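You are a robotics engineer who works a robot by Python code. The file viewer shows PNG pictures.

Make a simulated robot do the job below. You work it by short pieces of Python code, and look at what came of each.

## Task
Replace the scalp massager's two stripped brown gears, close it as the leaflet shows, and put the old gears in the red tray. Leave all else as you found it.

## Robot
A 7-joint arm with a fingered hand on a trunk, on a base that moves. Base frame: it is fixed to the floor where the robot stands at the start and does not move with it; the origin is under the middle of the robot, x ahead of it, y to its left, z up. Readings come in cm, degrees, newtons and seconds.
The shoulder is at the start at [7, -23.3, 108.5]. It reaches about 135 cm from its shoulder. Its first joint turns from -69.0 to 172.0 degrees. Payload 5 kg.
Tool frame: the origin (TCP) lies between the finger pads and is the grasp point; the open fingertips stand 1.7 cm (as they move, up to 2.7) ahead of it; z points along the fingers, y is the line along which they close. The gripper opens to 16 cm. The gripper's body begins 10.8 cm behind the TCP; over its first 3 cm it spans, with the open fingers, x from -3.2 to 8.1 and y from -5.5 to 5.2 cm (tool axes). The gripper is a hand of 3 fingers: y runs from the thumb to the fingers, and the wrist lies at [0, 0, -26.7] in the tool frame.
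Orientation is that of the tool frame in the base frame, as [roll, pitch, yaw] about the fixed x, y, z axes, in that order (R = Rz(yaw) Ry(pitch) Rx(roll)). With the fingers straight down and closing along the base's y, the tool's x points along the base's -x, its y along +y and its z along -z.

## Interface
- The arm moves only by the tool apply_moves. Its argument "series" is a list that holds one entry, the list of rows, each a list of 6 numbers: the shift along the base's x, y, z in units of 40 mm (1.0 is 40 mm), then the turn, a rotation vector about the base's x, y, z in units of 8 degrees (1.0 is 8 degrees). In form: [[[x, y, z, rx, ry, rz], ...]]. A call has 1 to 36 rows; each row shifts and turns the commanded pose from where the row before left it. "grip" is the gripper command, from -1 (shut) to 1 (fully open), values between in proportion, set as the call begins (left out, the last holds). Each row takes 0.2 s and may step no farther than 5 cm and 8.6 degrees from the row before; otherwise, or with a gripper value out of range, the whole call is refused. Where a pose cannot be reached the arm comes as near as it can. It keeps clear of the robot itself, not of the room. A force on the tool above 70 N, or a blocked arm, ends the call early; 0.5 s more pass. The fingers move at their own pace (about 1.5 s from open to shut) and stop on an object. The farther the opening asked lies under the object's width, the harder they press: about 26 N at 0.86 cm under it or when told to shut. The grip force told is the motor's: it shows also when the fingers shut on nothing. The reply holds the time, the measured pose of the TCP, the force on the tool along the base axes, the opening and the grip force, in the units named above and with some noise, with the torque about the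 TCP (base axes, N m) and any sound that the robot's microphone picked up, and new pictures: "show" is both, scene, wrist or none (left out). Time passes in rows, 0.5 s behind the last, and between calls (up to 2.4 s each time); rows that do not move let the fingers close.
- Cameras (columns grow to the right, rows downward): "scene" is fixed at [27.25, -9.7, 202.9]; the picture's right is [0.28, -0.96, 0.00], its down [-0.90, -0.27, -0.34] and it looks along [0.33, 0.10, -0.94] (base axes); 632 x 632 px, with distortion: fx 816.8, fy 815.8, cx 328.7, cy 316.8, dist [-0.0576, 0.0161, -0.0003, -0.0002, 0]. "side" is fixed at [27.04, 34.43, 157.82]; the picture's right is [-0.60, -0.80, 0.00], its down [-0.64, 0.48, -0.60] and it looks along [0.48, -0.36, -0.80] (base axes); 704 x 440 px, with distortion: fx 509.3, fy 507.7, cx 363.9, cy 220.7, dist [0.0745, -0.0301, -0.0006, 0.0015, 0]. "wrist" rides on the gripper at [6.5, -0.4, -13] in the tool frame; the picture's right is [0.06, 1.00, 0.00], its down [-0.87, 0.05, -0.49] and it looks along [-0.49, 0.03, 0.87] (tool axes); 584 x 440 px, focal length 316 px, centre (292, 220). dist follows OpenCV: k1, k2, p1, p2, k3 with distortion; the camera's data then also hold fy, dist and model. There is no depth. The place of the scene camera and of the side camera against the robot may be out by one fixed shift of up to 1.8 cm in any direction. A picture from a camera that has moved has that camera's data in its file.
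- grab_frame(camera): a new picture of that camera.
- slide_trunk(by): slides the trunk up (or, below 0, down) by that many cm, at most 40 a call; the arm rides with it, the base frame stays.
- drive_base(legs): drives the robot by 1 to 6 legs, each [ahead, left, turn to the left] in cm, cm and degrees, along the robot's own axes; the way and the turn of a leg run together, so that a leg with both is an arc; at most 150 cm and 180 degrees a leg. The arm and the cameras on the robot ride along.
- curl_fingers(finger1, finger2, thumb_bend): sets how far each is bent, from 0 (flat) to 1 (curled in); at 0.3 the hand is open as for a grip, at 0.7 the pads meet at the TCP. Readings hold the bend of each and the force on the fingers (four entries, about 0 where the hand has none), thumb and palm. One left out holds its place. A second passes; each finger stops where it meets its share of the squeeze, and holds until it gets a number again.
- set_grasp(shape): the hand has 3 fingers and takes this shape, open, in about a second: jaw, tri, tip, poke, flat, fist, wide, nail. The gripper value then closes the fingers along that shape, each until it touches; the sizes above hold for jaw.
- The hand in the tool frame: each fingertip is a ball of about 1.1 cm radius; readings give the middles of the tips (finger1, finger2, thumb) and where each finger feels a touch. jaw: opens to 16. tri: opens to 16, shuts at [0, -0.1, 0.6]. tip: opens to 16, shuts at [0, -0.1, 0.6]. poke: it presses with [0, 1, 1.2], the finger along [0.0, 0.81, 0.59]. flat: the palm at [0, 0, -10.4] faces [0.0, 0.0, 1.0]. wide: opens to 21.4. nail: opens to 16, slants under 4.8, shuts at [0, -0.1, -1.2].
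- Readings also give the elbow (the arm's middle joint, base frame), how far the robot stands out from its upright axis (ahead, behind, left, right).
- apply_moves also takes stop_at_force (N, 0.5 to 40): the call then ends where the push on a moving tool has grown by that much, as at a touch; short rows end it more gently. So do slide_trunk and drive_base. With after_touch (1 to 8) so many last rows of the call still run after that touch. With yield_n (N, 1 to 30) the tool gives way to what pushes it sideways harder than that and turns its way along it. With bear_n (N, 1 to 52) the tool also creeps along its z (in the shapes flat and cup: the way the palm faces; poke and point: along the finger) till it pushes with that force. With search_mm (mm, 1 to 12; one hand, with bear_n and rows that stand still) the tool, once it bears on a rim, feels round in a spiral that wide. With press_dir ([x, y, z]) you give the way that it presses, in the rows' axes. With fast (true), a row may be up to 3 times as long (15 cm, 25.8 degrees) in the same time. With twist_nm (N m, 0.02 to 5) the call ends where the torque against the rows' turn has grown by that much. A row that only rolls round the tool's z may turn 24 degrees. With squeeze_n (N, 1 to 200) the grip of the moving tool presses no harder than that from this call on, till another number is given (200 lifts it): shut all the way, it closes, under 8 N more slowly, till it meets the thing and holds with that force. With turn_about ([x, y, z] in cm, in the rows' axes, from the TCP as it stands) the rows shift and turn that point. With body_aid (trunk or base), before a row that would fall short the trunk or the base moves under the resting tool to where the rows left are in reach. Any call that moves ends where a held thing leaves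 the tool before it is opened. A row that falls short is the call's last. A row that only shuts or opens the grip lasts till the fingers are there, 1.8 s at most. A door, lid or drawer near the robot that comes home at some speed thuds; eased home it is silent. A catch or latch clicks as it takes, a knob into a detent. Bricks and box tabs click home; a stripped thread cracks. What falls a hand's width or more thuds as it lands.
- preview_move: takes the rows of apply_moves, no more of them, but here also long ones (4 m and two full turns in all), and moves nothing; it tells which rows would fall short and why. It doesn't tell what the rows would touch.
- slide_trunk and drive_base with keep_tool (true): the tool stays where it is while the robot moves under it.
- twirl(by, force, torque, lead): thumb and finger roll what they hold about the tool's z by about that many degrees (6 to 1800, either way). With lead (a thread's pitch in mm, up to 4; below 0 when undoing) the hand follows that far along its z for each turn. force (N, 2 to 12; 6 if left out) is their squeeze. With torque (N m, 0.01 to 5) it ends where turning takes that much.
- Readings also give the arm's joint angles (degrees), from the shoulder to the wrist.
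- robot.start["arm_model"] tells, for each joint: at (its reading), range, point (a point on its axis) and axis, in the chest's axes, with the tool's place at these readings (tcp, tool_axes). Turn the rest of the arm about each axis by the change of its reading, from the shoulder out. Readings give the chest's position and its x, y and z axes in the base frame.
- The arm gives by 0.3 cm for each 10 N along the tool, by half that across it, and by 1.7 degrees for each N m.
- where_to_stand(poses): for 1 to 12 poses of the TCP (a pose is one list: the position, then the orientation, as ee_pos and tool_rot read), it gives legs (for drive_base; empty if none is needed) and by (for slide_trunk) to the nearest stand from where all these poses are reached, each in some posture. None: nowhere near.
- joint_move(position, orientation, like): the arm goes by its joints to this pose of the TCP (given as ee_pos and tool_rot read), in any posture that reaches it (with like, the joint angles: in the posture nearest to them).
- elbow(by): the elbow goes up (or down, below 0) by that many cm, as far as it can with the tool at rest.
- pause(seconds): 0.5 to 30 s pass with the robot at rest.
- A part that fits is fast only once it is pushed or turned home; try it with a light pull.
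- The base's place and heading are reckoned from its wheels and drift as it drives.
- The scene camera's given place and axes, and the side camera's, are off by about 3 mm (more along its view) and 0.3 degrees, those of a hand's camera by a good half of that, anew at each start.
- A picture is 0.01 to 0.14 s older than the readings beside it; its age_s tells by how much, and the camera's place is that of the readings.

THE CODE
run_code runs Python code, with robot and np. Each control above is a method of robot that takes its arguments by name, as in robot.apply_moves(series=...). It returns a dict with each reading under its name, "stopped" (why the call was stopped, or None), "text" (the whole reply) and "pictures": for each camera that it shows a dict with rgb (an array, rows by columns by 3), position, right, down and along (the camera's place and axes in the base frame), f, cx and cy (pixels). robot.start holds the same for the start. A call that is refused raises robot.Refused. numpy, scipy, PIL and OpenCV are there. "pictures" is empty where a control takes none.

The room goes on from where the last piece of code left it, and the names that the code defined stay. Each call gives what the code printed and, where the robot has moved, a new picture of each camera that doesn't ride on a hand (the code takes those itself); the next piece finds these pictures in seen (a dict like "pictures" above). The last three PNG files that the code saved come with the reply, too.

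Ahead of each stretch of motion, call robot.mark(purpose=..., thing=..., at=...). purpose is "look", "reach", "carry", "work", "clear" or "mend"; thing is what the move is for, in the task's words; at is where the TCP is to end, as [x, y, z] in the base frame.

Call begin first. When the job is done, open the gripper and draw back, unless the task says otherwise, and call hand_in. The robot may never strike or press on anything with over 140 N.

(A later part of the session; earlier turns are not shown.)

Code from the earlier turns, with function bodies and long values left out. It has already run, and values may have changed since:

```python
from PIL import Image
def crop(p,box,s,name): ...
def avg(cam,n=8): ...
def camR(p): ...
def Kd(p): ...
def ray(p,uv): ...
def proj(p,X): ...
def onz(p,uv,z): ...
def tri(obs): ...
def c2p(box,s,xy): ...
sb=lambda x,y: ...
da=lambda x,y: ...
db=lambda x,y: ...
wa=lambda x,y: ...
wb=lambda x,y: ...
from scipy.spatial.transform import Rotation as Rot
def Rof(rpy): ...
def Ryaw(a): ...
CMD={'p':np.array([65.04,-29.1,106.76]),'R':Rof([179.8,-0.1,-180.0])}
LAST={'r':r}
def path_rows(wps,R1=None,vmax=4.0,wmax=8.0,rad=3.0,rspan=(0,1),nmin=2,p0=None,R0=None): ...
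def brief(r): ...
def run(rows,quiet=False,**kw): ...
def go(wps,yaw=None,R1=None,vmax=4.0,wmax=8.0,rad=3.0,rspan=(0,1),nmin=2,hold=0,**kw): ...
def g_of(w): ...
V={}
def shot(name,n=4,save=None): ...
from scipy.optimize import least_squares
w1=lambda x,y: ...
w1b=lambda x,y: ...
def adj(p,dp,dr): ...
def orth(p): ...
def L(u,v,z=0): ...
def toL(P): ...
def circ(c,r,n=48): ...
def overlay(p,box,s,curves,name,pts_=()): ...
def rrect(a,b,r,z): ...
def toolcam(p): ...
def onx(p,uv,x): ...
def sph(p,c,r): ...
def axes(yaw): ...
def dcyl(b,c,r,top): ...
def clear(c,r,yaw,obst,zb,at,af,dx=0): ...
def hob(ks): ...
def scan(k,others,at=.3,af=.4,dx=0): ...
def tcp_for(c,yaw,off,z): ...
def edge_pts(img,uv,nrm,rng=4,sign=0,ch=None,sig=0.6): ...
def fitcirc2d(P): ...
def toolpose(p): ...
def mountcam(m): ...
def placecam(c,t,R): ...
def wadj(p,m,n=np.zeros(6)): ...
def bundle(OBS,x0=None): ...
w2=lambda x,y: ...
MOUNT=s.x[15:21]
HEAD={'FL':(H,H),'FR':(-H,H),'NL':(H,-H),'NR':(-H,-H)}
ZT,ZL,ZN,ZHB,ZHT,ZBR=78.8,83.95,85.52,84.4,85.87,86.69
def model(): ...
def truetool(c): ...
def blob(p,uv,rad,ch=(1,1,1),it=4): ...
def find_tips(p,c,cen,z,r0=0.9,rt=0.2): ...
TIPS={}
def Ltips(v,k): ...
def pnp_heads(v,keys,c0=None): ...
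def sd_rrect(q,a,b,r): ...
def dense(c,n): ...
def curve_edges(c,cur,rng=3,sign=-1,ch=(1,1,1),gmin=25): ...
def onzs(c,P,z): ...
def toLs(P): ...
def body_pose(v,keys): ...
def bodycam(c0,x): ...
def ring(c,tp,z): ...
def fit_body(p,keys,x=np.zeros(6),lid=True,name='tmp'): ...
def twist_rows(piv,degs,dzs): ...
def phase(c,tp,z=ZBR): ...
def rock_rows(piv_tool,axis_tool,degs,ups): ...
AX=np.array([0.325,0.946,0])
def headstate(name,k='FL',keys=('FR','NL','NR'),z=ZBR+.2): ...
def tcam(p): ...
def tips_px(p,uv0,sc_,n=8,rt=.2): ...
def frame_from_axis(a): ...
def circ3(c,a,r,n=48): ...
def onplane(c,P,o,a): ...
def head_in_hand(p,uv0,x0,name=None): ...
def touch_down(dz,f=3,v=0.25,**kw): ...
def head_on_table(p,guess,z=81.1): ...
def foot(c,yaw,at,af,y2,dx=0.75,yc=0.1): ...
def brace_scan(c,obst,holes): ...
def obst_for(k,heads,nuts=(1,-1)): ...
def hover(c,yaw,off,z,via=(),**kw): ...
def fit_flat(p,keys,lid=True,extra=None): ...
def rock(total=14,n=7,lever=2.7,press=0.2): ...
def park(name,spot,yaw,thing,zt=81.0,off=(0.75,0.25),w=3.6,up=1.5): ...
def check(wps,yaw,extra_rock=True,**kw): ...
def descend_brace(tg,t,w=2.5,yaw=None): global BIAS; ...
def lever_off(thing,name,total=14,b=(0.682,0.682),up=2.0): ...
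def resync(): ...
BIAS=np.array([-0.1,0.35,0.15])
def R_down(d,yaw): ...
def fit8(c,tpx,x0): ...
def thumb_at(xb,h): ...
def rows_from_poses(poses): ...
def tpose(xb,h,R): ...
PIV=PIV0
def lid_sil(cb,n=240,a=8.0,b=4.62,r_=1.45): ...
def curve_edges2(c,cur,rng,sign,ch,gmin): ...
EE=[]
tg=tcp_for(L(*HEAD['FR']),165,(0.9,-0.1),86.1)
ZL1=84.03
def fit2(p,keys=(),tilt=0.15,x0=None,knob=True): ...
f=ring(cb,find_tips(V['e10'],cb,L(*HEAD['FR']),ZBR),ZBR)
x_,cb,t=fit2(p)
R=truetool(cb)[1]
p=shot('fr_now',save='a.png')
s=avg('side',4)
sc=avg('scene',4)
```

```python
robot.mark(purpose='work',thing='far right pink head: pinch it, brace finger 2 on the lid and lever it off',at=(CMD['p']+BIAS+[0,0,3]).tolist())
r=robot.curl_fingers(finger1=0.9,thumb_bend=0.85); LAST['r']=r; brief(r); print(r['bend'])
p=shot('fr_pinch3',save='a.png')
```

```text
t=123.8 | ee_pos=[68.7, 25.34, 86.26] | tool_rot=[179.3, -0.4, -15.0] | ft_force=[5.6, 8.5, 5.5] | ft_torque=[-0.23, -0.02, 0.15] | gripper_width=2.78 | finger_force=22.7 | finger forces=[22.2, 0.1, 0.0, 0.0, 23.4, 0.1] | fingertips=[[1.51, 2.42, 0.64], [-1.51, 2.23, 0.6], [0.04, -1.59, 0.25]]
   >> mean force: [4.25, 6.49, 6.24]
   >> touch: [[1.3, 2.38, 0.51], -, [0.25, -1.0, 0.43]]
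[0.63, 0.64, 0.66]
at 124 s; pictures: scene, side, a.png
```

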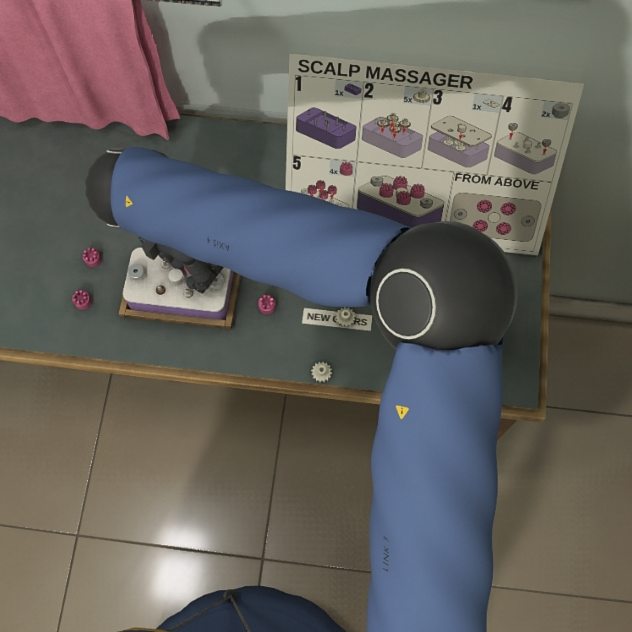

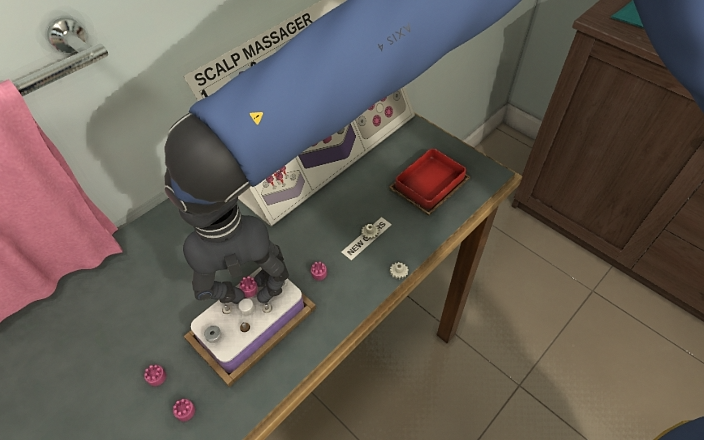

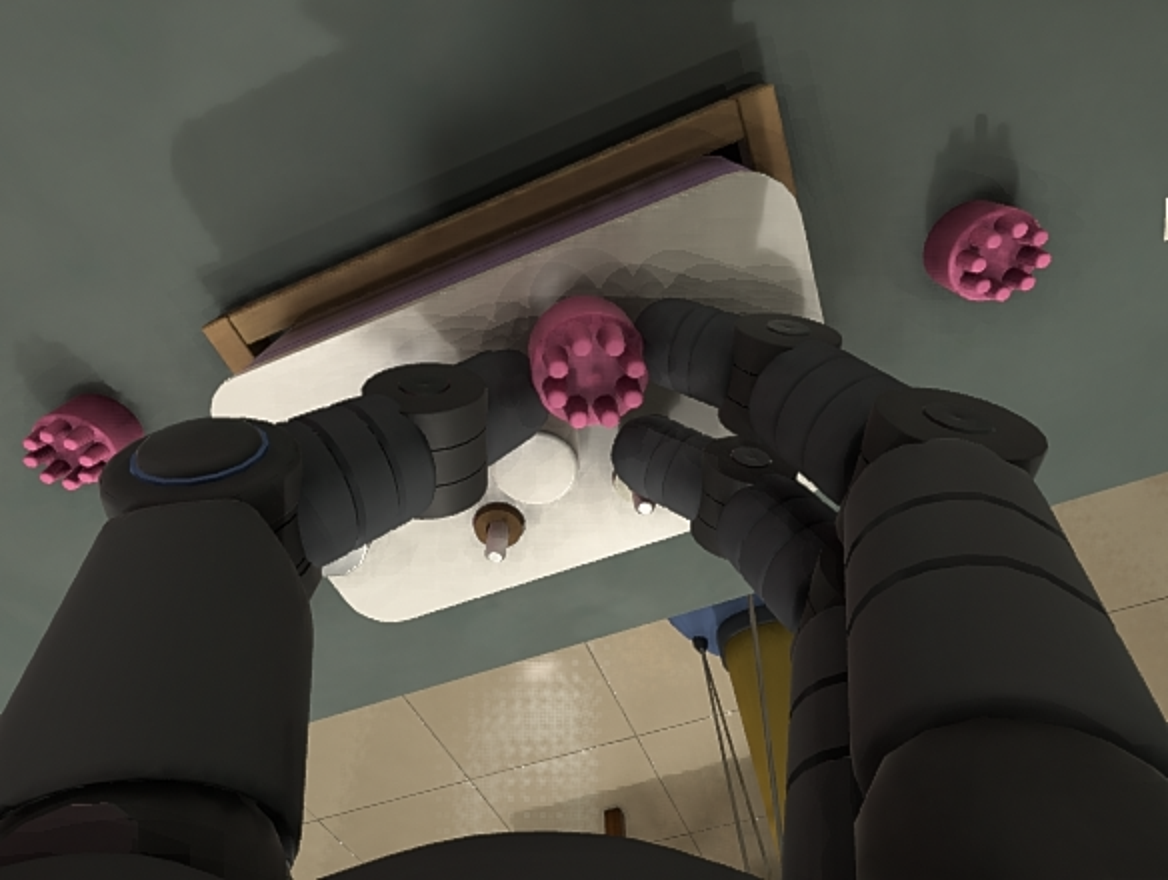

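```python
def intool(cb,P):
    t,R=truetool(cb)[:2]
    return R.inv().apply(np.array(P)-t) if hasattr(R,'inv') else (np.array(P)-t)@R
for nm in ['fr_now','fr_pinch3']:
    x,cb,t=fit2(V[nm],['FR'],knob=False)
    print(nm,np.round(x,2),np.round(t,2))
    for k,P in dict(head=L(-2.2,2.2,85.5),nut=L(-6.32,0,85.5),knob=L(0,0,85.5),NR=L(-2.2,-2.2,85.5),FL=L(2.2,2.2,85.5)).items():
        print('  ',k,np.round(intool(cb,P),2))
```

```text
fr_now [-0.23 -0.01  0.04 -0.09 -0.02  0.09] [68.77 25.09 86.27]
   head [ 0.83 -0.12  0.77]
   nut [0.6  4.55 0.82]
   knob [-2.09 -1.17  0.75]
   NR [-3.15  1.75  0.77]
   FL [-1.04 -4.1   0.72]
fr_pinch3 [-0.19 -0.07  0.15  0.09 -0.01  0.2 ] [68.83 25.45 86.14]
   head [0.87 0.25 0.64]
   nut [0.62 4.91 0.71]
   knob [-2.05 -0.81  0.61]
   NR [-3.12  2.11  0.64]
   FL [-0.99 -3.73  0.58]
at 124 s; pictures: none, as the robot has not moved
```

```python
r=run([[.11/4,.17/4,-.06/4,0,0,0]]*2+[[0]*6]*2); print(r['bend'])
p=shot('fr_pinch3b',save='a.png')
```

```text
t=124.7 | ee_pos=[68.72, 25.52, 86.16] | tool_rot=[179.4, -0.2, -15.3] | ft_force=[-0.4, 3.1, 7.2] | ft_torque=[-0.06, 0.02, 0.0] | gripper_width=2.2 | finger_force=17.2 | finger forces=[13.8, 2.5, 0.0, 0.0, 19.0, 0.0] | fingertips=[[1.53, 2.22, 0.6], [-1.51, 2.23, 0.6], [0.0, -1.16, -0.01]]
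   >> mean force: [-0.51, 3.3, 6.82]
   >> touch: [[1.39, 1.66, 0.41], [-1.67, 2.13, 1.8], [0.21, -0.69, 0.24]]
   >> joints allow a turn about the tool's z of: [240.0, -100.0]
[0.65, 0.64, 0.67]
at 125 s; pictures: scene, side, a.png
```

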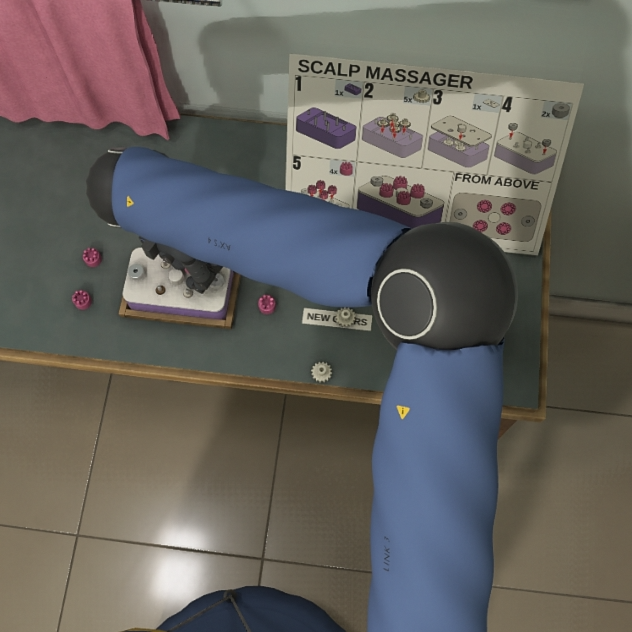

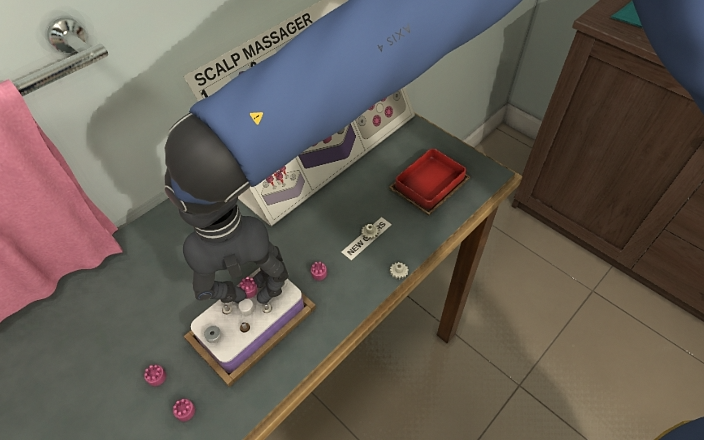

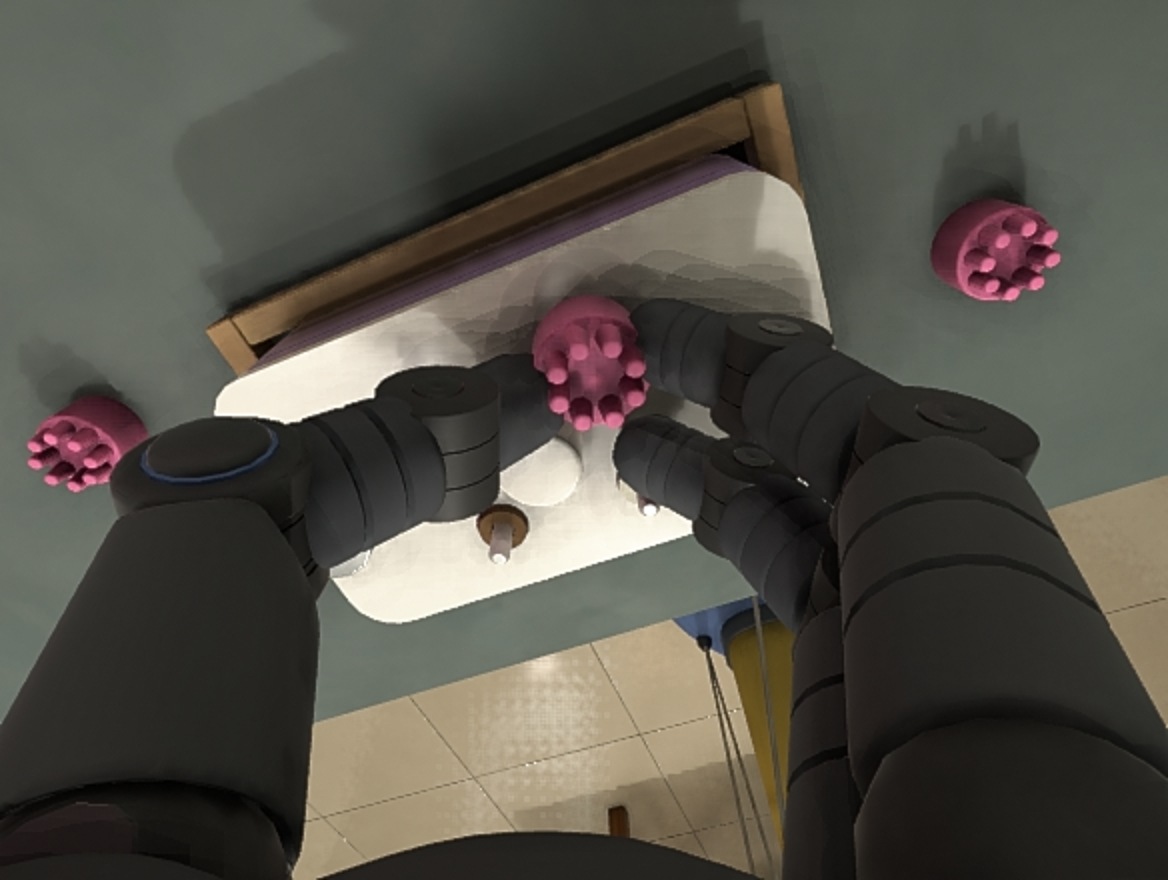

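```python
for k,p in V.items():
    r=p.get('r')
    if r: print(k, r['t'], r['ee_pos'], r['tool_rot'], 'F',r['ft_force'], 'ff',[r['finger forces'][i] for i in (0,1,4)], r['fingertips'], r.get('touch'))
p=V['fr_pinch3b']
x,cb,t=fit2(p,[],knob=False); print(np.round(x,2),np.round(intool(cb,L(-2.2,2.2,86.69)),2))
print(head_in_hand(p,(298,190),[0.87,0.45,-0.55,0,0],'a.png'))
```

```text
a1 5.7 [64.95, 24.24, 95.12] [-179.8, -0.1, -115.1] F [-0.5, 0.1, 0.1] ff [0.0, 0.0, 0.1] [[1.55, 3.08, 0.58], [-1.51, 3.03, 0.6], [-0.01, -3.31, 0.55]] None
Traceback (most recent call last):
  File "code76", line 4, in <module>
    if r: print(k, r['t'], r['ee_pos'], r['tool_rot'], 'F',r['ft_force'], 'ff',[r['finger forces'][i] for i in (0,1,4)], r['fingertips'], r.get('touch'))
                   ~^^^^^
KeyError: 't'
at 125 s; pictures: none, as the robot has not moved
```

```python
for k,p in V.items():
    r=p.get('r')
    if r and 'finger forces' in r: print(k, r.get('t'), r['ee_pos'], r['tool_rot'], 'F',r['ft_force'], 'ff',[r['finger forces'][i] for i in (0,1,4)], r['fingertips'], r.get('touch'))
p=V['fr_pinch3b']
x,cb,t=fit2(p,[],knob=False); print(np.round(x,2),np.round(intool(cb,L(-2.2,2.2,86.69)),2))
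print(head_in_hand(p,(298,190),[0.87,0.45,-0.55,0,0],'a.png'))
```

```text
] [[1.45, 1.82, 0.63], [-1.53, 0.39, 0.55], [-0.03, -1.74, 0.53]] [[1.37, 1.63, 0.46], [-0.83, 0.55, 0.47], [0.36, -1.05, 0.5]]
a11 21.9 [69.13, 29.45, 86.79] [-179.9, 0.0, -142.9] F [-0.8, -1.1, -4.6] ff [5.7, 0.9, 3.3] [[1.48, 1.77, 0.68], [-1.53, 0.54, 0.56], [-0.03, -1.8, 0.51]] [[1.18, 1.35, 0.49], [-0.83, 0.55, 0.62], [0.27, -1.13, 0.52]]
a12 23.9 [69.54, 29.76, 86.38] [179.9, 0.0, -135.2] F [-0.9, 0.2, 1.6] ff [1.0, 0.0, 0.1] [[1.52, 2.34, 0.62], [-1.49, 2.2, 0.61], [0.0, -2.37, 0.48]] [[1.04, 3.01, 0.53], None, None]
a13 26.0 [69.35, 29.69, 86.12] [-180.0, 0.0, -135.2] F [0.7, -0.8, 4.9] ff [6.2, 1.5, 10.1] [[1.48, 2.15, 0.62], [-1.49, 2.2, 0.61], [0.11, -1.89, 0.4]] [[1.22, 1.39, 0.5], [-1.23, 2.08, 1.85], [0.33, -1.4, 0.81]]
a14 28.0 [69.43, 29.84, 86.2] [-178.0, -6.2, -135.2] F [0.2, -0.8, 5.0] ff [4.2, 8.6, 4.6] [[1.48, 1.69, 0.46], [-1.48, 2.01, 0.4], [-0.01, -1.7, 0.5]] [[1.42, 1.29, 0.33], [-2.06, 1.84, 1.6], [0.37, -1.09, 0.3]]
a15 31.1 [69.65, 29.82, 86.41] [-175.7, -12.9, -135.2] F [2.6, -1.2, 8.0] ff [15.9, 8.7, 18.0] [[1.5, 1.99, 0.47], [-1.51, 2.1, 0.46], [-0.07, -1.15, 0.35]] [[1.36, 1.54, 0.45], [-2.09, 1.81, 1.6], [0.22, -0.59, 0.32]]
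a16 32.8 [69.69, 29.82, 86.66] [-175.2, -13.1, -135.4] F [2.3, -0.8, -0.1] ff [16.1, 0.3, 19.2] [[1.5, 1.99, 0.47], [-1.47, 2.27, 0.66], [-0.07, -1.15, 0.35]] [[1.47, 1.7, 0.4], [-2.13, 2.17, 1.91], [0.21, -0.59, 0.26]]
a17 35.1 [69.74, 29.57, 89.22] [-175.3, -13.2, -135.4] F [0.5, -0.1, -1.2] ff [17.1, 0.0, 17.1] [[1.48, 2.16, 0.54], [-1.47, 2.27, 0.66], [0.01, -1.01, 0.08]] [[1.4, 1.72, 0.41], None, [0.18, -0.48, 0.3]]
a18 37.8 [68.73, 42.84, 81.3] [-179.8, -0.2, -134.9] F [-0.2, -0.2, -0.5] ff [17.1, 0.0, 17.2] [[1.48, 2.16, 0.54], [-1.47, 2.27, 0.66], [0.01, -1.01, 0.08]] [[1.41, 1.72, 0.47], None, [0.23, -0.51, 0.15]]
a19 40.1 [68.78, 42.8, 81.04] [-179.8, -0.1, -134.7] F [-1.3, 1.0, 1.4] ff [0.0, 1.6, 0.0] [[1.5, 2.92, 0.64], [-1.52, 2.94, 0.68], [-0.05, -2.76, 0.4]] [None, [-1.59, 2.66, 1.95], None]
b1 43.6 [64.62, 29.18, 89.12] [-179.9, 0.3, -85.0] F [-0.9, 0.1, 0.4] ff [0.0, 0.1, 0.1] [[1.46, 2.65, 0.59], [-1.45, 2.71, 0.59], [-0.05, -2.76, 0.4]] None
b2 48.9 [64.25, 29.44, 86.4] [-175.7, -12.4, -85.3] F [1.1, 0.6, 6.9] ff [8.0, 11.3, 9.9] [[1.51, 2.03, 0.5], [-1.56, 2.19, 0.4], [-0.06, -1.83, 0.48]] [[1.27, 1.4, 0.48], [-2.11, 1.97, 1.58], [0.53, -1.13, 0.27]]
b3 51.5 [64.49, 29.55, 89.1] [-175.2, -13.1, -85.6] F [0.8, -0.2, 0.2] ff [9.6, 0.1, 9.2] [[1.51, 2.16, 0.61], [-1.47, 2.51, 0.6], [0.06, -1.79, 0.35]] [[1.18, 1.48, 0.39], None, [0.44, -1.0, 0.36]]
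b4 59.0 [59.88, 42.0, 80.91] [180.0, 0.2, -34.9] F [-0.6, 0.3, 1.2] ff [0.1, 1.3, 0.0] [[1.52, 2.94, 0.72], [-1.54, 3.49, 0.69], [-0.07, -3.03, 0.37]] [None, [-1.41, 3.39, 1.85], None]
c1 63.8 [64.84, 23.89, 89.15] [-179.8, 0.0, 45.8] F [0.3, -0.3, 0.2] ff [0.0, 0.0, 0.0] [[1.52, 2.8, 0.58], [-1.51, 2.89, 0.6], [-0.07, -3.03, 0.37]] None
c2 70.5 [64.29, 23.27, 87.16] [-175.5, -12.4, 47.4] F [-3.3, 0.5, -1.8] ff [17.9, 7.7, 19.6] [[1.41, 2.95, 0.72], [-1.51, 2.13, 0.6], [-0.07, -0.75, -0.34]] [[1.32, 2.39, 0.73], [-2.05, 2.0, 1.85], [0.4, -0.09, -0.12]]
c3 72.6 [64.06, 24.0, 86.55] [-175.5, -12.8, 47.4] F [-3.2, -2.0, 7.6] ff [14.6, 7.3, 17.2] [[1.51, 2.55, 0.7], [-1.56, 2.34, 0.59], [-0.05, -0.46, -0.51]] [[1.39, 2.2, 0.77], [-2.12, 2.16, 1.8], [0.46, -0.29, 0.71]]
c4 74.0 [64.57, 23.45, 89.06] [-179.7, 0.0, 50.7] F [0.4, -0.4, 0.5] ff [0.0, 0.1, 0.0] [[1.47, 2.91, 0.63], [-1.56, 2.88, 0.56], [0.02, -2.88, 0.39]] None
c5 79.9 [64.53, 23.35, 86.56] [-177.3, -8.8, 50.5] F [-2.1, 0.2, 4.4] ff [0.9, 5.1, 0.0] [[1.47, 2.43, 1.06], [-1.5, 2.4, 0.67], [-0.02, -2.59, 1.04]] [[0.78, 3.7, 0.6], [-1.81, 2.75, 1.41], None]
c6 81.0 [64.26, 23.51, 86.57] [-177.2, -8.6, 51.0] F [-10.4, 3.2, 4.3] ff [10.4, 10.3, 22.2] [[1.58, 2.67, 0.8], [-1.44, 2.67, 0.55], [0.0, -1.19, 0.23]] [[1.49, 1.89, 0.7], [-2.15, 2.56, 1.84], [0.58, -0.5, 0.63]]
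c7 82.3 [64.03, 23.53, 86.53] [-177.6, -8.8, 50.9] F [-1.2, 1.5, 5.9] ff [11.6, 11.1, 16.3] [[1.54, 2.72, 0.9], [-1.49, 2.78, 0.63], [0.04, -0.99, 0.24]] [[1.45, 2.01, 0.71], [-2.09, 2.58, 1.78], [0.43, -0.27, 0.42]]
c8 84.8 [64.11, 23.52, 89.09] [-175.8, -12.6, 50.3] F [-0.3, -0.2, 0.3] ff [12.7, 0.0, 12.0] [[1.52, 3.15, 0.91], [-1.59, 2.77, 0.65], [-0.04, 0.24, -0.59]] [[1.54, 2.47, 0.77], None, [0.56, 0.67, 0.03]]
c9 89.3 [64.21, 11.63, 80.81] [165.6, -8.7, 21.3] F [0.0, -1.3, 0.2] ff [12.7, 0.8, 17.3] [[1.5, 3.33, 0.94], [-1.59, 2.77, 0.65], [0.03, 0.8, -1.04]] [[1.59, 2.68, 0.61], [-2.1, 2.64, 2.09], [0.64, 1.07, -0.14]]
c10 90.6 [64.2, 11.63, 80.8] [165.8, -8.7, 21.2] F [0.6, 0.2, -0.4] ff [0.0, 0.1, 0.0] [[1.46, 3.19, 0.99], [-1.52, 2.64, 0.72], [-0.01, -0.17, -0.55]] None
d1 97.6 [65.29, 13.72, 84.74] [179.7, -9.8, -55.0] F [0.1, -0.5, 0.4] ff [0.0, 0.0, 0.0] [[1.47, 6.96, 0.63], [-1.47, 7.03, 0.52], [0.04, -7.26, 0.43]] None
d2 102.1 [63.73, 10.39, 83.89] [179.6, 11.6, -55.1] F [-0.1, -1.1, -0.4] ff [0.1, 0.1, 0.0] [[1.47, 6.96, 0.63], [-1.47, 7.03, 0.52], [0.0, -7.12, 0.55]] None
e1 104.9 [68.94, 25.15, 89.22] [179.5, -0.1, -14.3] F [1.1, 0.3, -1.1] ff [0.0, 0.2, 0.0] [[1.53, 2.68, 0.54], [-1.52, 2.78, 0.59], [-0.02, -2.89, 0.5]] None
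e2 107.3 [68.78, 25.02, 86.23] [179.5, -0.1, -12.2] F [1.3, 1.7, 4.5] ff [3.4, 0.1, 2.1] [[1.48, 2.3, 0.6], [-1.55, 2.38, 0.59], [0.03, -2.5, 0.54]] [[1.0, 3.21, 0.4], None, [-0.07, -2.73, 1.9]]
e3 108.7 [68.81, 25.12, 86.1] [179.8, 0.1, -12.3] F [0.8, 0.1, 7.4] ff [5.9, 2.9, 12.1] [[1.47, 2.13, 0.55], [-1.55, 2.38, 0.59], [-0.01, -2.0, 0.46]] [[1.33, 1.35, 0.61], [-1.43, 2.23, 1.94], [0.11, -1.62, 1.02]]
e4 110.6 [68.49, 24.97, 86.53] [-176.3, -12.7, -12.9] F [-2.5, -0.9, 9.7] ff [4.3, 21.9, 8.0] [[1.51, 1.93, 0.52], [-1.55, 2.12, 0.47], [-0.07, -2.22, 0.57]] [[1.3, 1.16, 0.52], [-2.19, 1.95, 1.61], [-0.09, -1.58, 0.57]]
e5 110.6 [68.49, 24.97, 86.53] [-176.3, -12.7, -12.9] F [-2.5, -0.9, 9.7] ff [4.3, 21.9, 8.0] [[1.51, 1.93, 0.52], [-1.55, 2.12, 0.47], [-0.07, -2.22, 0.57]] [[1.3, 1.16, 0.52], [-2.19, 1.95, 1.61], [-0.09, -1.58, 0.57]]
e6 113.7 [69.01, 25.27, 85.98] [-179.8, -0.4, -12.2] F [5.7, 5.8, 4.8] ff [19.1, 2.2, 19.0] [[1.41, 1.71, 0.47], [-1.49, 1.97, 0.47], [0.04, -1.35, 0.27]] [[1.36, 1.41, 0.46], [-1.84, 1.7, 1.65], [0.13, -0.88, 0.26]]
e7 115.9 [68.91, 25.39, 86.23] [-176.8, -10.7, -12.3] F [-0.4, -0.5, 4.8] ff [14.7, 15.8, 14.0] [[1.54, 1.87, 0.58], [-1.45, 2.15, 0.28], [0.01, -1.23, 0.22]] [[1.31, 1.63, 0.37], [-2.15, 1.73, 1.56], [-0.06, -0.69, 0.17]]
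e8 117.0 [69.14, 25.46, 86.2] [-176.4, -10.9, -22.2] F [3.3, -1.0, 9.3] ff [13.6, 16.1, 16.1] [[1.54, 1.84, 0.61], [-1.49, 2.26, 0.32], [0.01, -1.23, 0.22]] [[1.28, 1.52, 0.37], [-2.14, 1.92, 1.46], [0.09, -0.74, 0.12]]
e9 118.8 [68.66, 25.31, 86.18] [179.6, -0.3, -17.1] F [1.3, 3.8, 8.1] ff [5.2, 0.0, 5.5] [[1.51, 2.01, 0.46], [-1.46, 1.7, 0.29], [-0.03, -1.74, 0.4]] [[1.17, 2.69, 0.37], None, [0.16, -1.08, 0.27]]
e10 120.2 [68.64, 25.06, 88.94] [179.6, -0.1, -15.3] F [0.4, -0.1, -0.8] ff [0.0, 0.1, 0.1] [[1.53, 2.91, 0.61], [-1.46, 2.68, 0.75], [-0.01, -2.79, 0.44]] None
e11 122.5 [68.53, 25.0, 86.28] [179.3, -0.3, -15.2] F [0.9, 0.1, 8.0] ff [8.7, 0.0, 0.0] [[1.47, 2.06, 0.58], [-1.51, 2.23, 0.6], [0.04, -2.39, 0.5]] [[1.08, 3.09, 0.58], None, None]
fr_now 122.5 [68.53, 25.0, 86.28] [179.3, -0.3, -15.2] F [0.9, 0.1, 8.0] ff [8.7, 0.0, 0.0] [[1.47, 2.06, 0.58], [-1.51, 2.23, 0.6], [0.04, -2.39, 0.5]] [[1.08, 3.09, 0.58], None, None]
fr_pinch3 123.8 [68.7, 25.34, 86.26] [179.3, -0.4, -15.0] F [5.6, 8.5, 5.5] ff [22.2, 0.1, 23.4] [[1.51, 2.42, 0.64], [-1.51, 2.23, 0.6], [0.04, -1.59, 0.25]] [[1.3, 2.38, 0.51], None, [0.25, -1.0, 0.43]]
fr_pinch3b 124.7 [68.72, 25.52, 86.16] [179.4, -0.2, -15.3] F [-0.4, 3.1, 7.2] ff [13.8, 2.5, 19.0] [[1.53, 2.22, 0.6], [-1.51, 2.23, 0.6], [0.0, -1.16, -0.01]] [[1.39, 1.66, 0.41], [-1.67, 2.13, 1.8], [0.21, -0.69, 0.24]]
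[-0.18  0.01  0.08 -0.03  0.06  0.01] [ 0.88  0.36 -0.64]
(array([ 0.89087426,  0.55826761, -0.78724944]), array([-0.0269136 , -0.07535604,  0.99679342]), 8)
at 125 s; pictures: a.png
```

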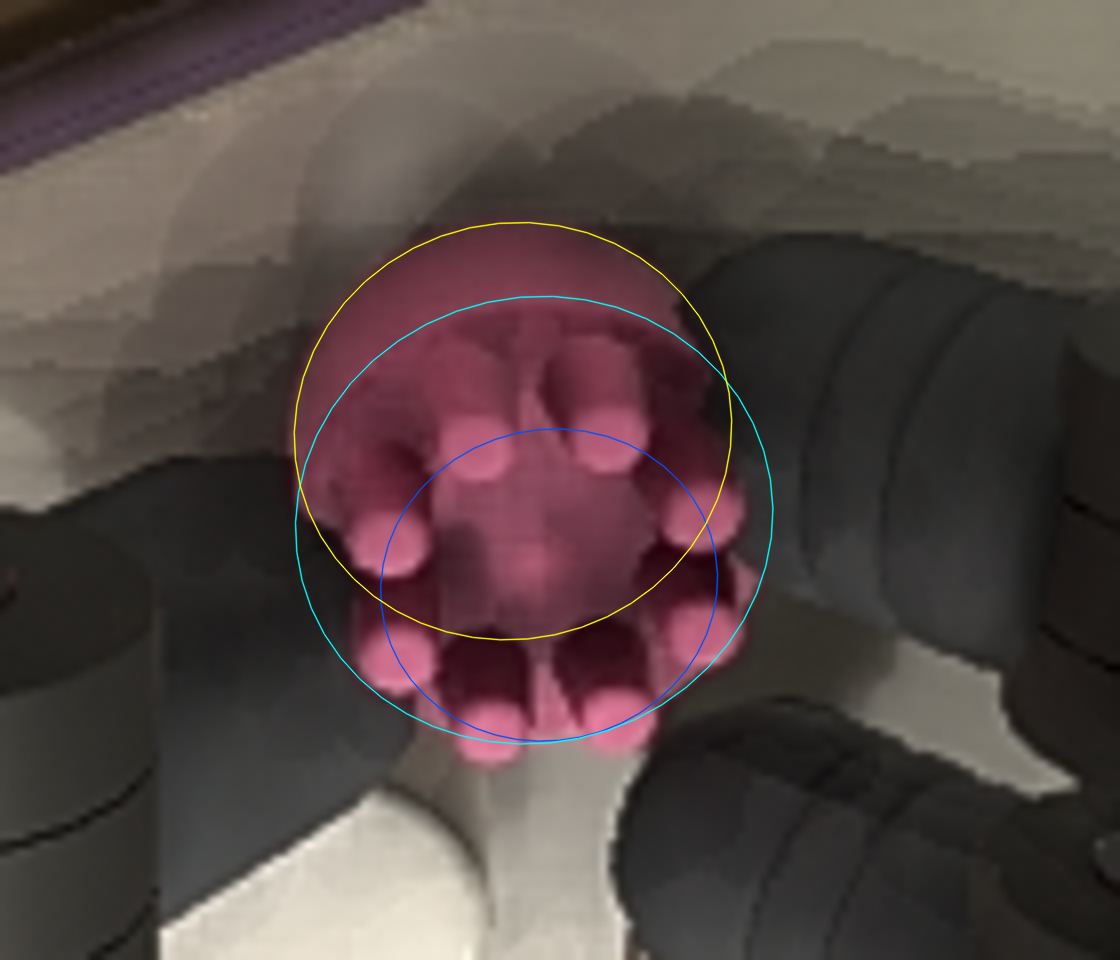

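```python
r=run(rock(14,n=7,press=0.15)); print(r['bend'])
p=shot('fr_rock3',save='a.png')
x,cb,t=fit2(p,[],knob=False,tilt=1.0); print(np.round(x,2),np.round(intool(cb,L(-2.2,2.2,86.69)),2))
```

```text
t=126.4 | ee_pos=[68.52, 25.45, 86.42] | tool_rot=[-176.1, -12.5, -15.6] | ft_force=[0.1, 0.6, 7.0] | ft_torque=[-0.2, 0.53, 0.02] | gripper_width=2.3 | finger_force=20.1 | finger forces=[11.0, 15.7, 0.0, 0.1, 14.3, 0.0] | fingertips=[[1.53, 2.22, 0.6], [-1.52, 1.99, 0.47], [-0.03, -1.25, 0.16]]
   >> touch: [[1.32, 1.71, 0.63], [-2.12, 1.72, 1.65], [0.27, -0.73, 0.26]]
   >> joints allow a turn about the tool's z of: [230.0, -90.0]
[0.64, 0.66, 0.68]
[-0.13  0.03  0.08  0.16 -0.19 -0.11] [ 1.1   0.24 -0.13]
at 126 s; pictures: scene, side, a.png
```

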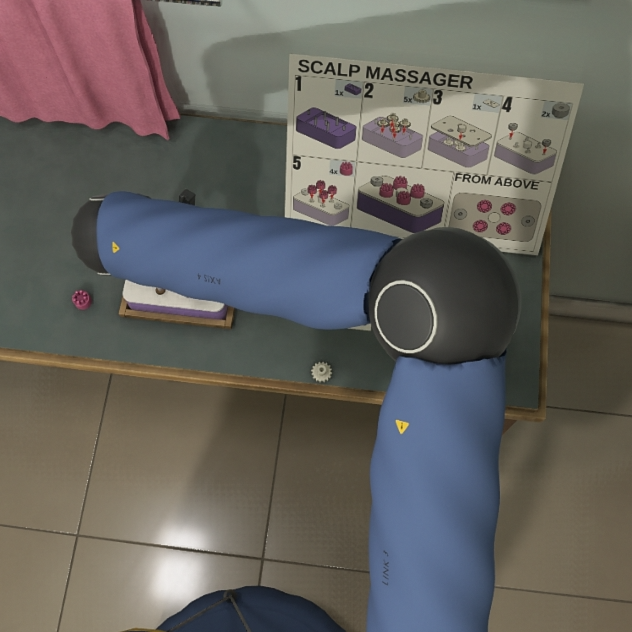

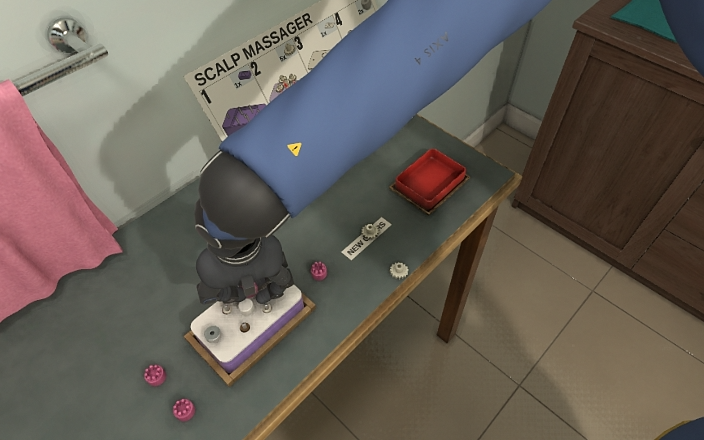

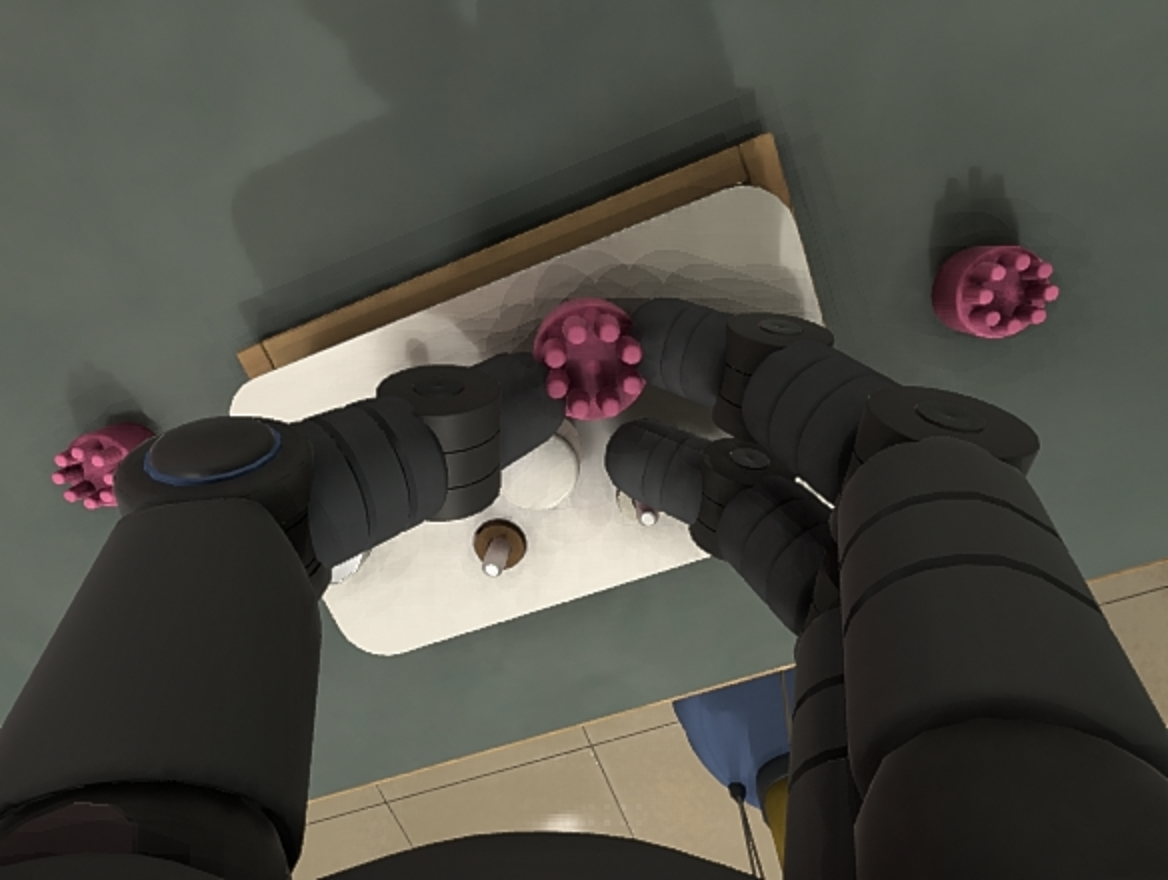

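```python
def head_state(nm,uv,key='FR',x0=None,save=None):
    p=V[nm]; x,cb,t=fit2(p,[],knob=False,tilt=1.0); t,R=truetool(cb)
    s=intool(cb,L(*HEAD[key],86.69)); a0=R.inv().apply([0,0,-1])
    c,a,n=head_in_hand(p,uv,np.r_[s-a0*0.2,a0[:2]/a0[2]],save)
    P=t+R.apply(c); A=R.apply(-a)
    print(nm,'tipring (u,v,z)',np.round(toLs(P[None])[0],2),round(P[2],2),'axis',np.round(A,2),n,'tool',np.round(c,2))
    return P,A
head_state('fr_now',(285,188)); head_state('fr_pinch3b',(298,190)); head_state('fr_rock3',(297,184),save='a.png')
for nm,uv,k in [('a14',None,'FL'),('b2',None,'NL')]:
    p=V[nm]; f=p['rgb'].astype(float); m=(f[...,0]-f[...,1]>60)&(f[...,0]>170); m[:130]=0; m[240:]=0; m[:,:240]=0; m[:,350:]=0
    ys,xs=np.nonzero(m); print(nm,xs.mean(),ys.mean())
    try: head_state(nm,(xs.mean(),ys.mean()),k)
    except Exception as e: print(e)
```

```text
fr_now tipring (u,v,z) [-2.25  2.1 ] 86.96 axis [-0.01 -0.02  1.  ] 8 tool [ 0.79 -0.02 -0.66]
fr_pinch3b tipring (u,v,z) [-2.37  2.12] 86.86 axis [ 0.   -0.07  1.  ] 8 tool [ 0.89  0.56 -0.79]
fr_rock3 tipring (u,v,z) [-2.42  2.01] 86.94 axis [-0.05 -0.11  0.99] 8 tool [ 1.07  0.5  -0.41]
a14 287.07042253521126 173.9694835680751
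a14 tipring (u,v,z) [2.24 2.18] 86.95 axis [-0.    0.02  1.  ] 8 tool [ 0.93 -0.   -0.69]
b2 288.9795918367347 166.6734693877551
b2 tipring (u,v,z) [ 2.37 -2.37] 87.18 axis [-0.08  0.05  1.  ] 6 tool [ 1.06  0.08 -0.58]
at 126 s; pictures: a.png
```

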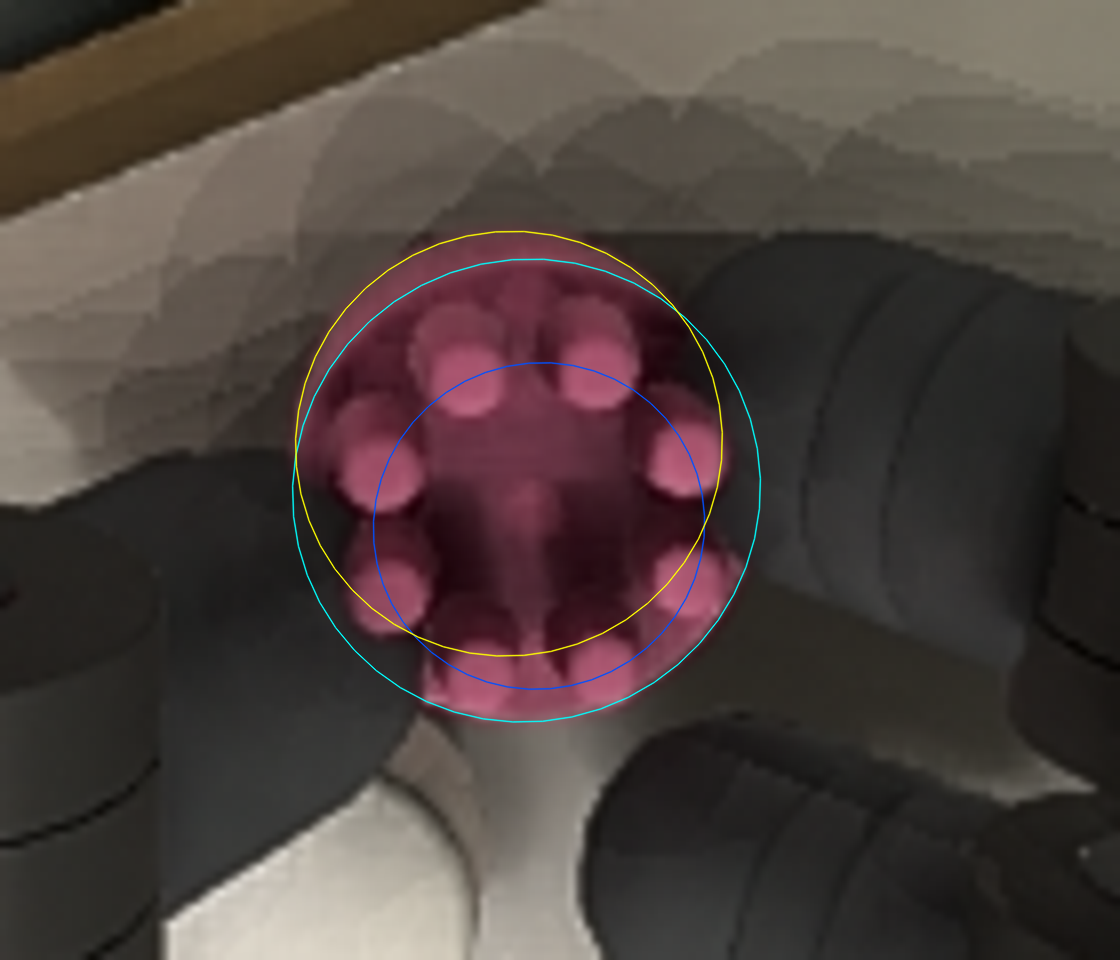

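```python
def turn_rows(piv_tool,rv_base,up,n):
    "turn by rv_base (deg, base axes) about a tool point while that point moves by up (base xyz)"
    R=CMD['R']; rows=[]; rv=np.array(rv_base,float)/n; up=np.array(up,float)/n
    for i in range(n):
        R2=Rot.from_rotvec(rv,degrees=True)*R
        d=R.apply(piv_tool)-R2.apply(piv_tool)+up; rows.append(np.r_[d/4,rv/8]); R=R2
    return np.array(rows)
r=run(turn_rows([0.85,0.3,1.1],[-6.5,-3.0,0],[0,0,0.02],4)); print(r['bend'])
p=shot('fr_rock4',save='b.png')
head_state('fr_rock4',(295,182),save='a.png')
```

```text
t=127.8 | ee_pos=[68.53, 25.57, 86.45] | tool_rot=[178.3, -17.4, -14.0] | ft_force=[1.1, 0.6, 8.8] | ft_torque=[-0.11, 0.38, -0.03] | gripper_width=2.28 | finger_force=21.7 | finger forces=[12.7, 12.9, 0.0, 0.1, 18.1, 0.0] | fingertips=[[1.41, 2.25, 0.59], [-1.49, 1.91, 0.37], [-0.01, -1.14, 0.11]]
   >> touch: [[1.34, 1.79, 0.65], [-2.06, 1.6, 1.54], [0.04, -0.69, 0.28]]
   >> joints allow a turn about the tool's z of: [230.0, -40.0]
[0.64, 0.67, 0.68]
fr_rock4 tipring (u,v,z) [-2.25  2.03] 87.05 axis [-0.05 -0.03  1.  ] 8 tool [ 1.13  0.58 -0.37]
at 128 s; pictures: scene, side, b.png, a.png
```

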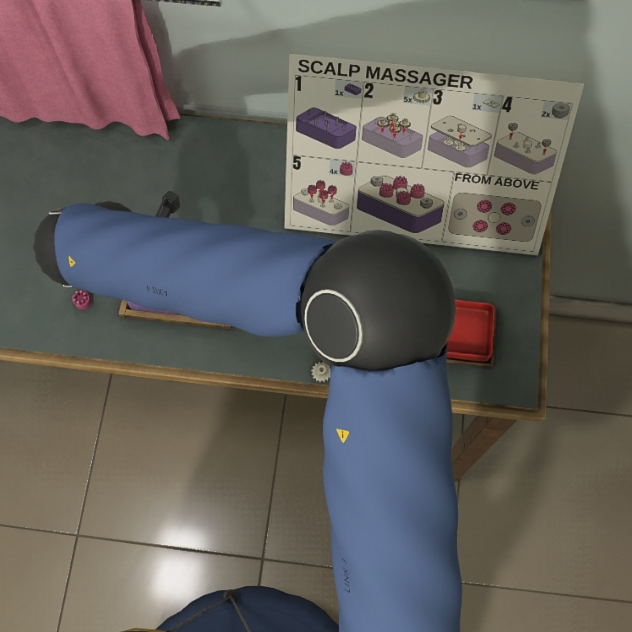

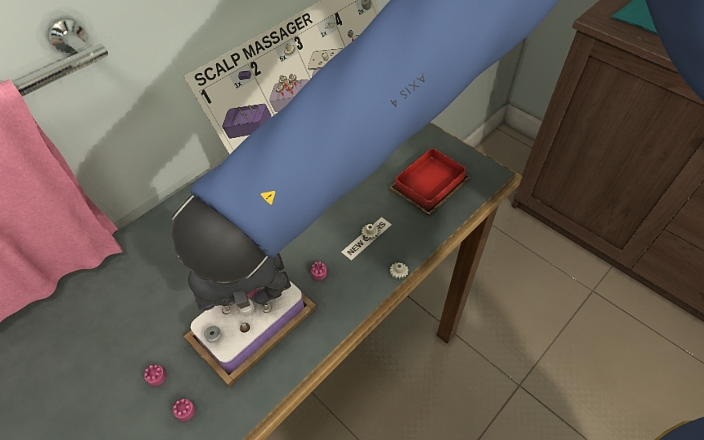

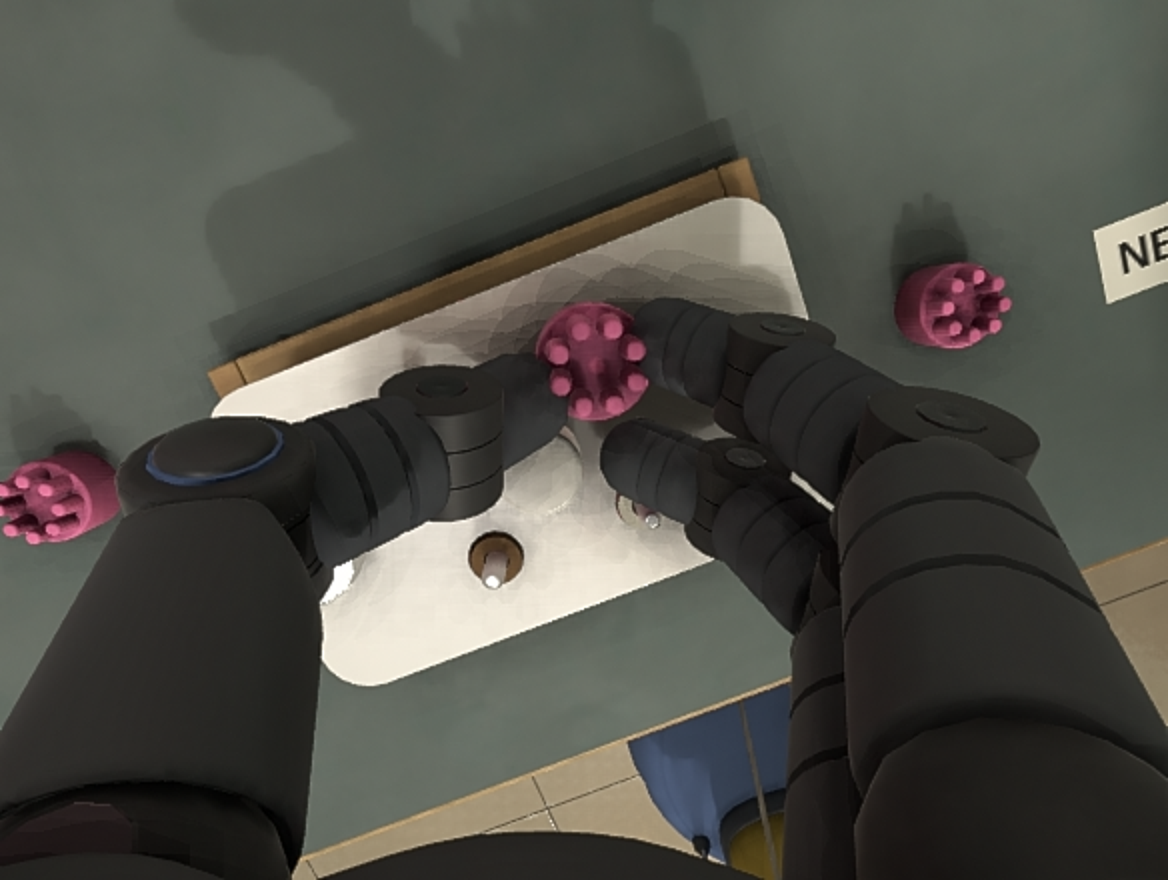

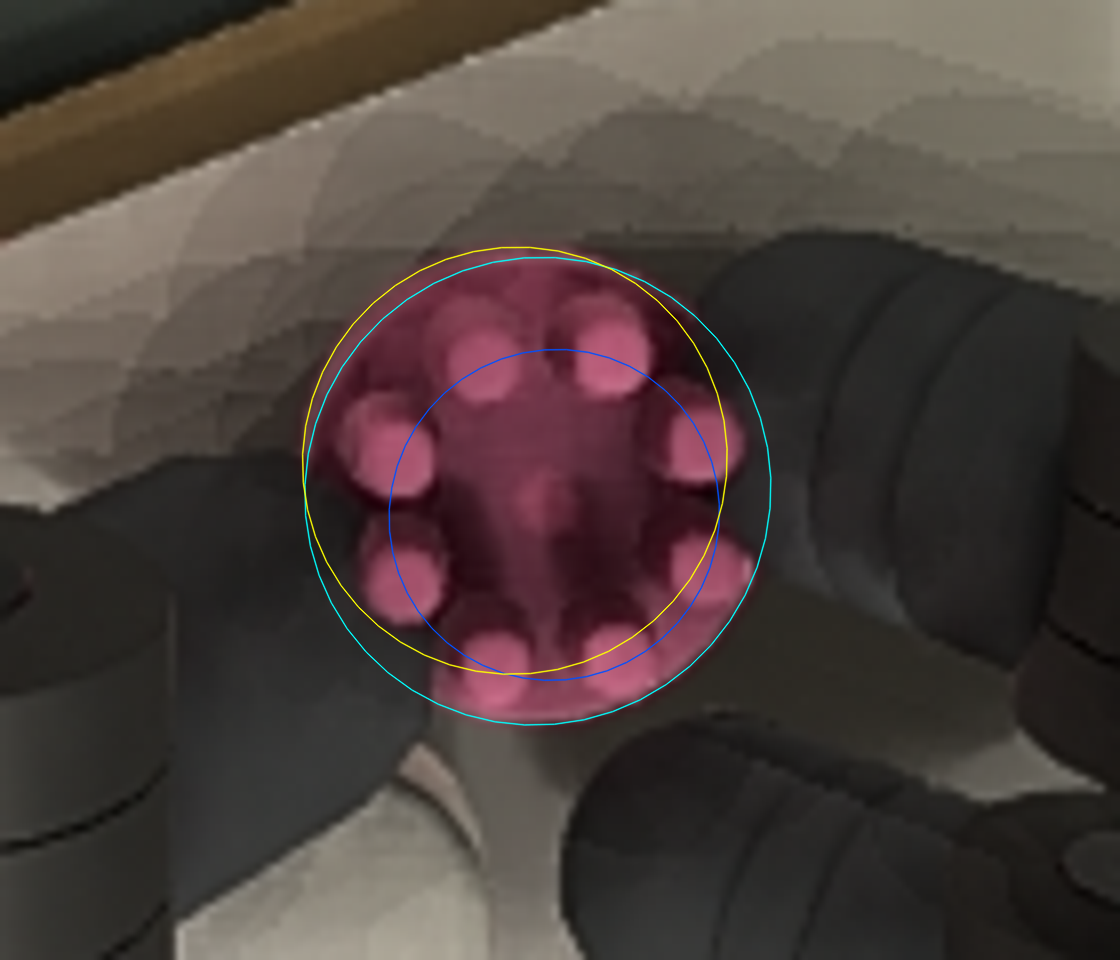

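```python
r=run([[0,0,d/4,0,0,0] for d in(.12,.18,.22,.25,.25)])
if r['ft_force'][2]>-2.2 and 'pop' in r['text']:
    r=go([CMD['p']+[0,0,2.0]],vmax=1.0)
p=shot('fr_lift',save='b.png')
head_state('fr_lift',(295,182),save='a.png')
```

```text
t=129.0 | ee_pos=[68.53, 25.51, 86.97] | tool_rot=[178.6, -17.9, -13.9] | ft_force=[-0.5, 0.8, -2.5] | ft_torque=[0.03, 0.04, -0.01] | gripper_width=1.89 | finger_force=9.2 | finger forces=[9.4, 0.1, 0.0, 0.0, 10.9, 0.0] | fingertips=[[1.55, 2.28, 0.64], [-1.52, 2.2, 0.59], [-0.04, -0.82, -0.03]]
   >> touch: [[1.41, 1.72, 0.77], -, [0.39, -0.53, 0.5]]
   >> joints allow a turn about the tool's z of: [230.0, -40.0]
fr_lift tipring (u,v,z) [-2.22  2.3 ] 87.38 axis [-0.06  0.09  0.99] 6 tool [1.3  0.37 0.03]
at 129 s; pictures: scene, side, b.png, a.png
```

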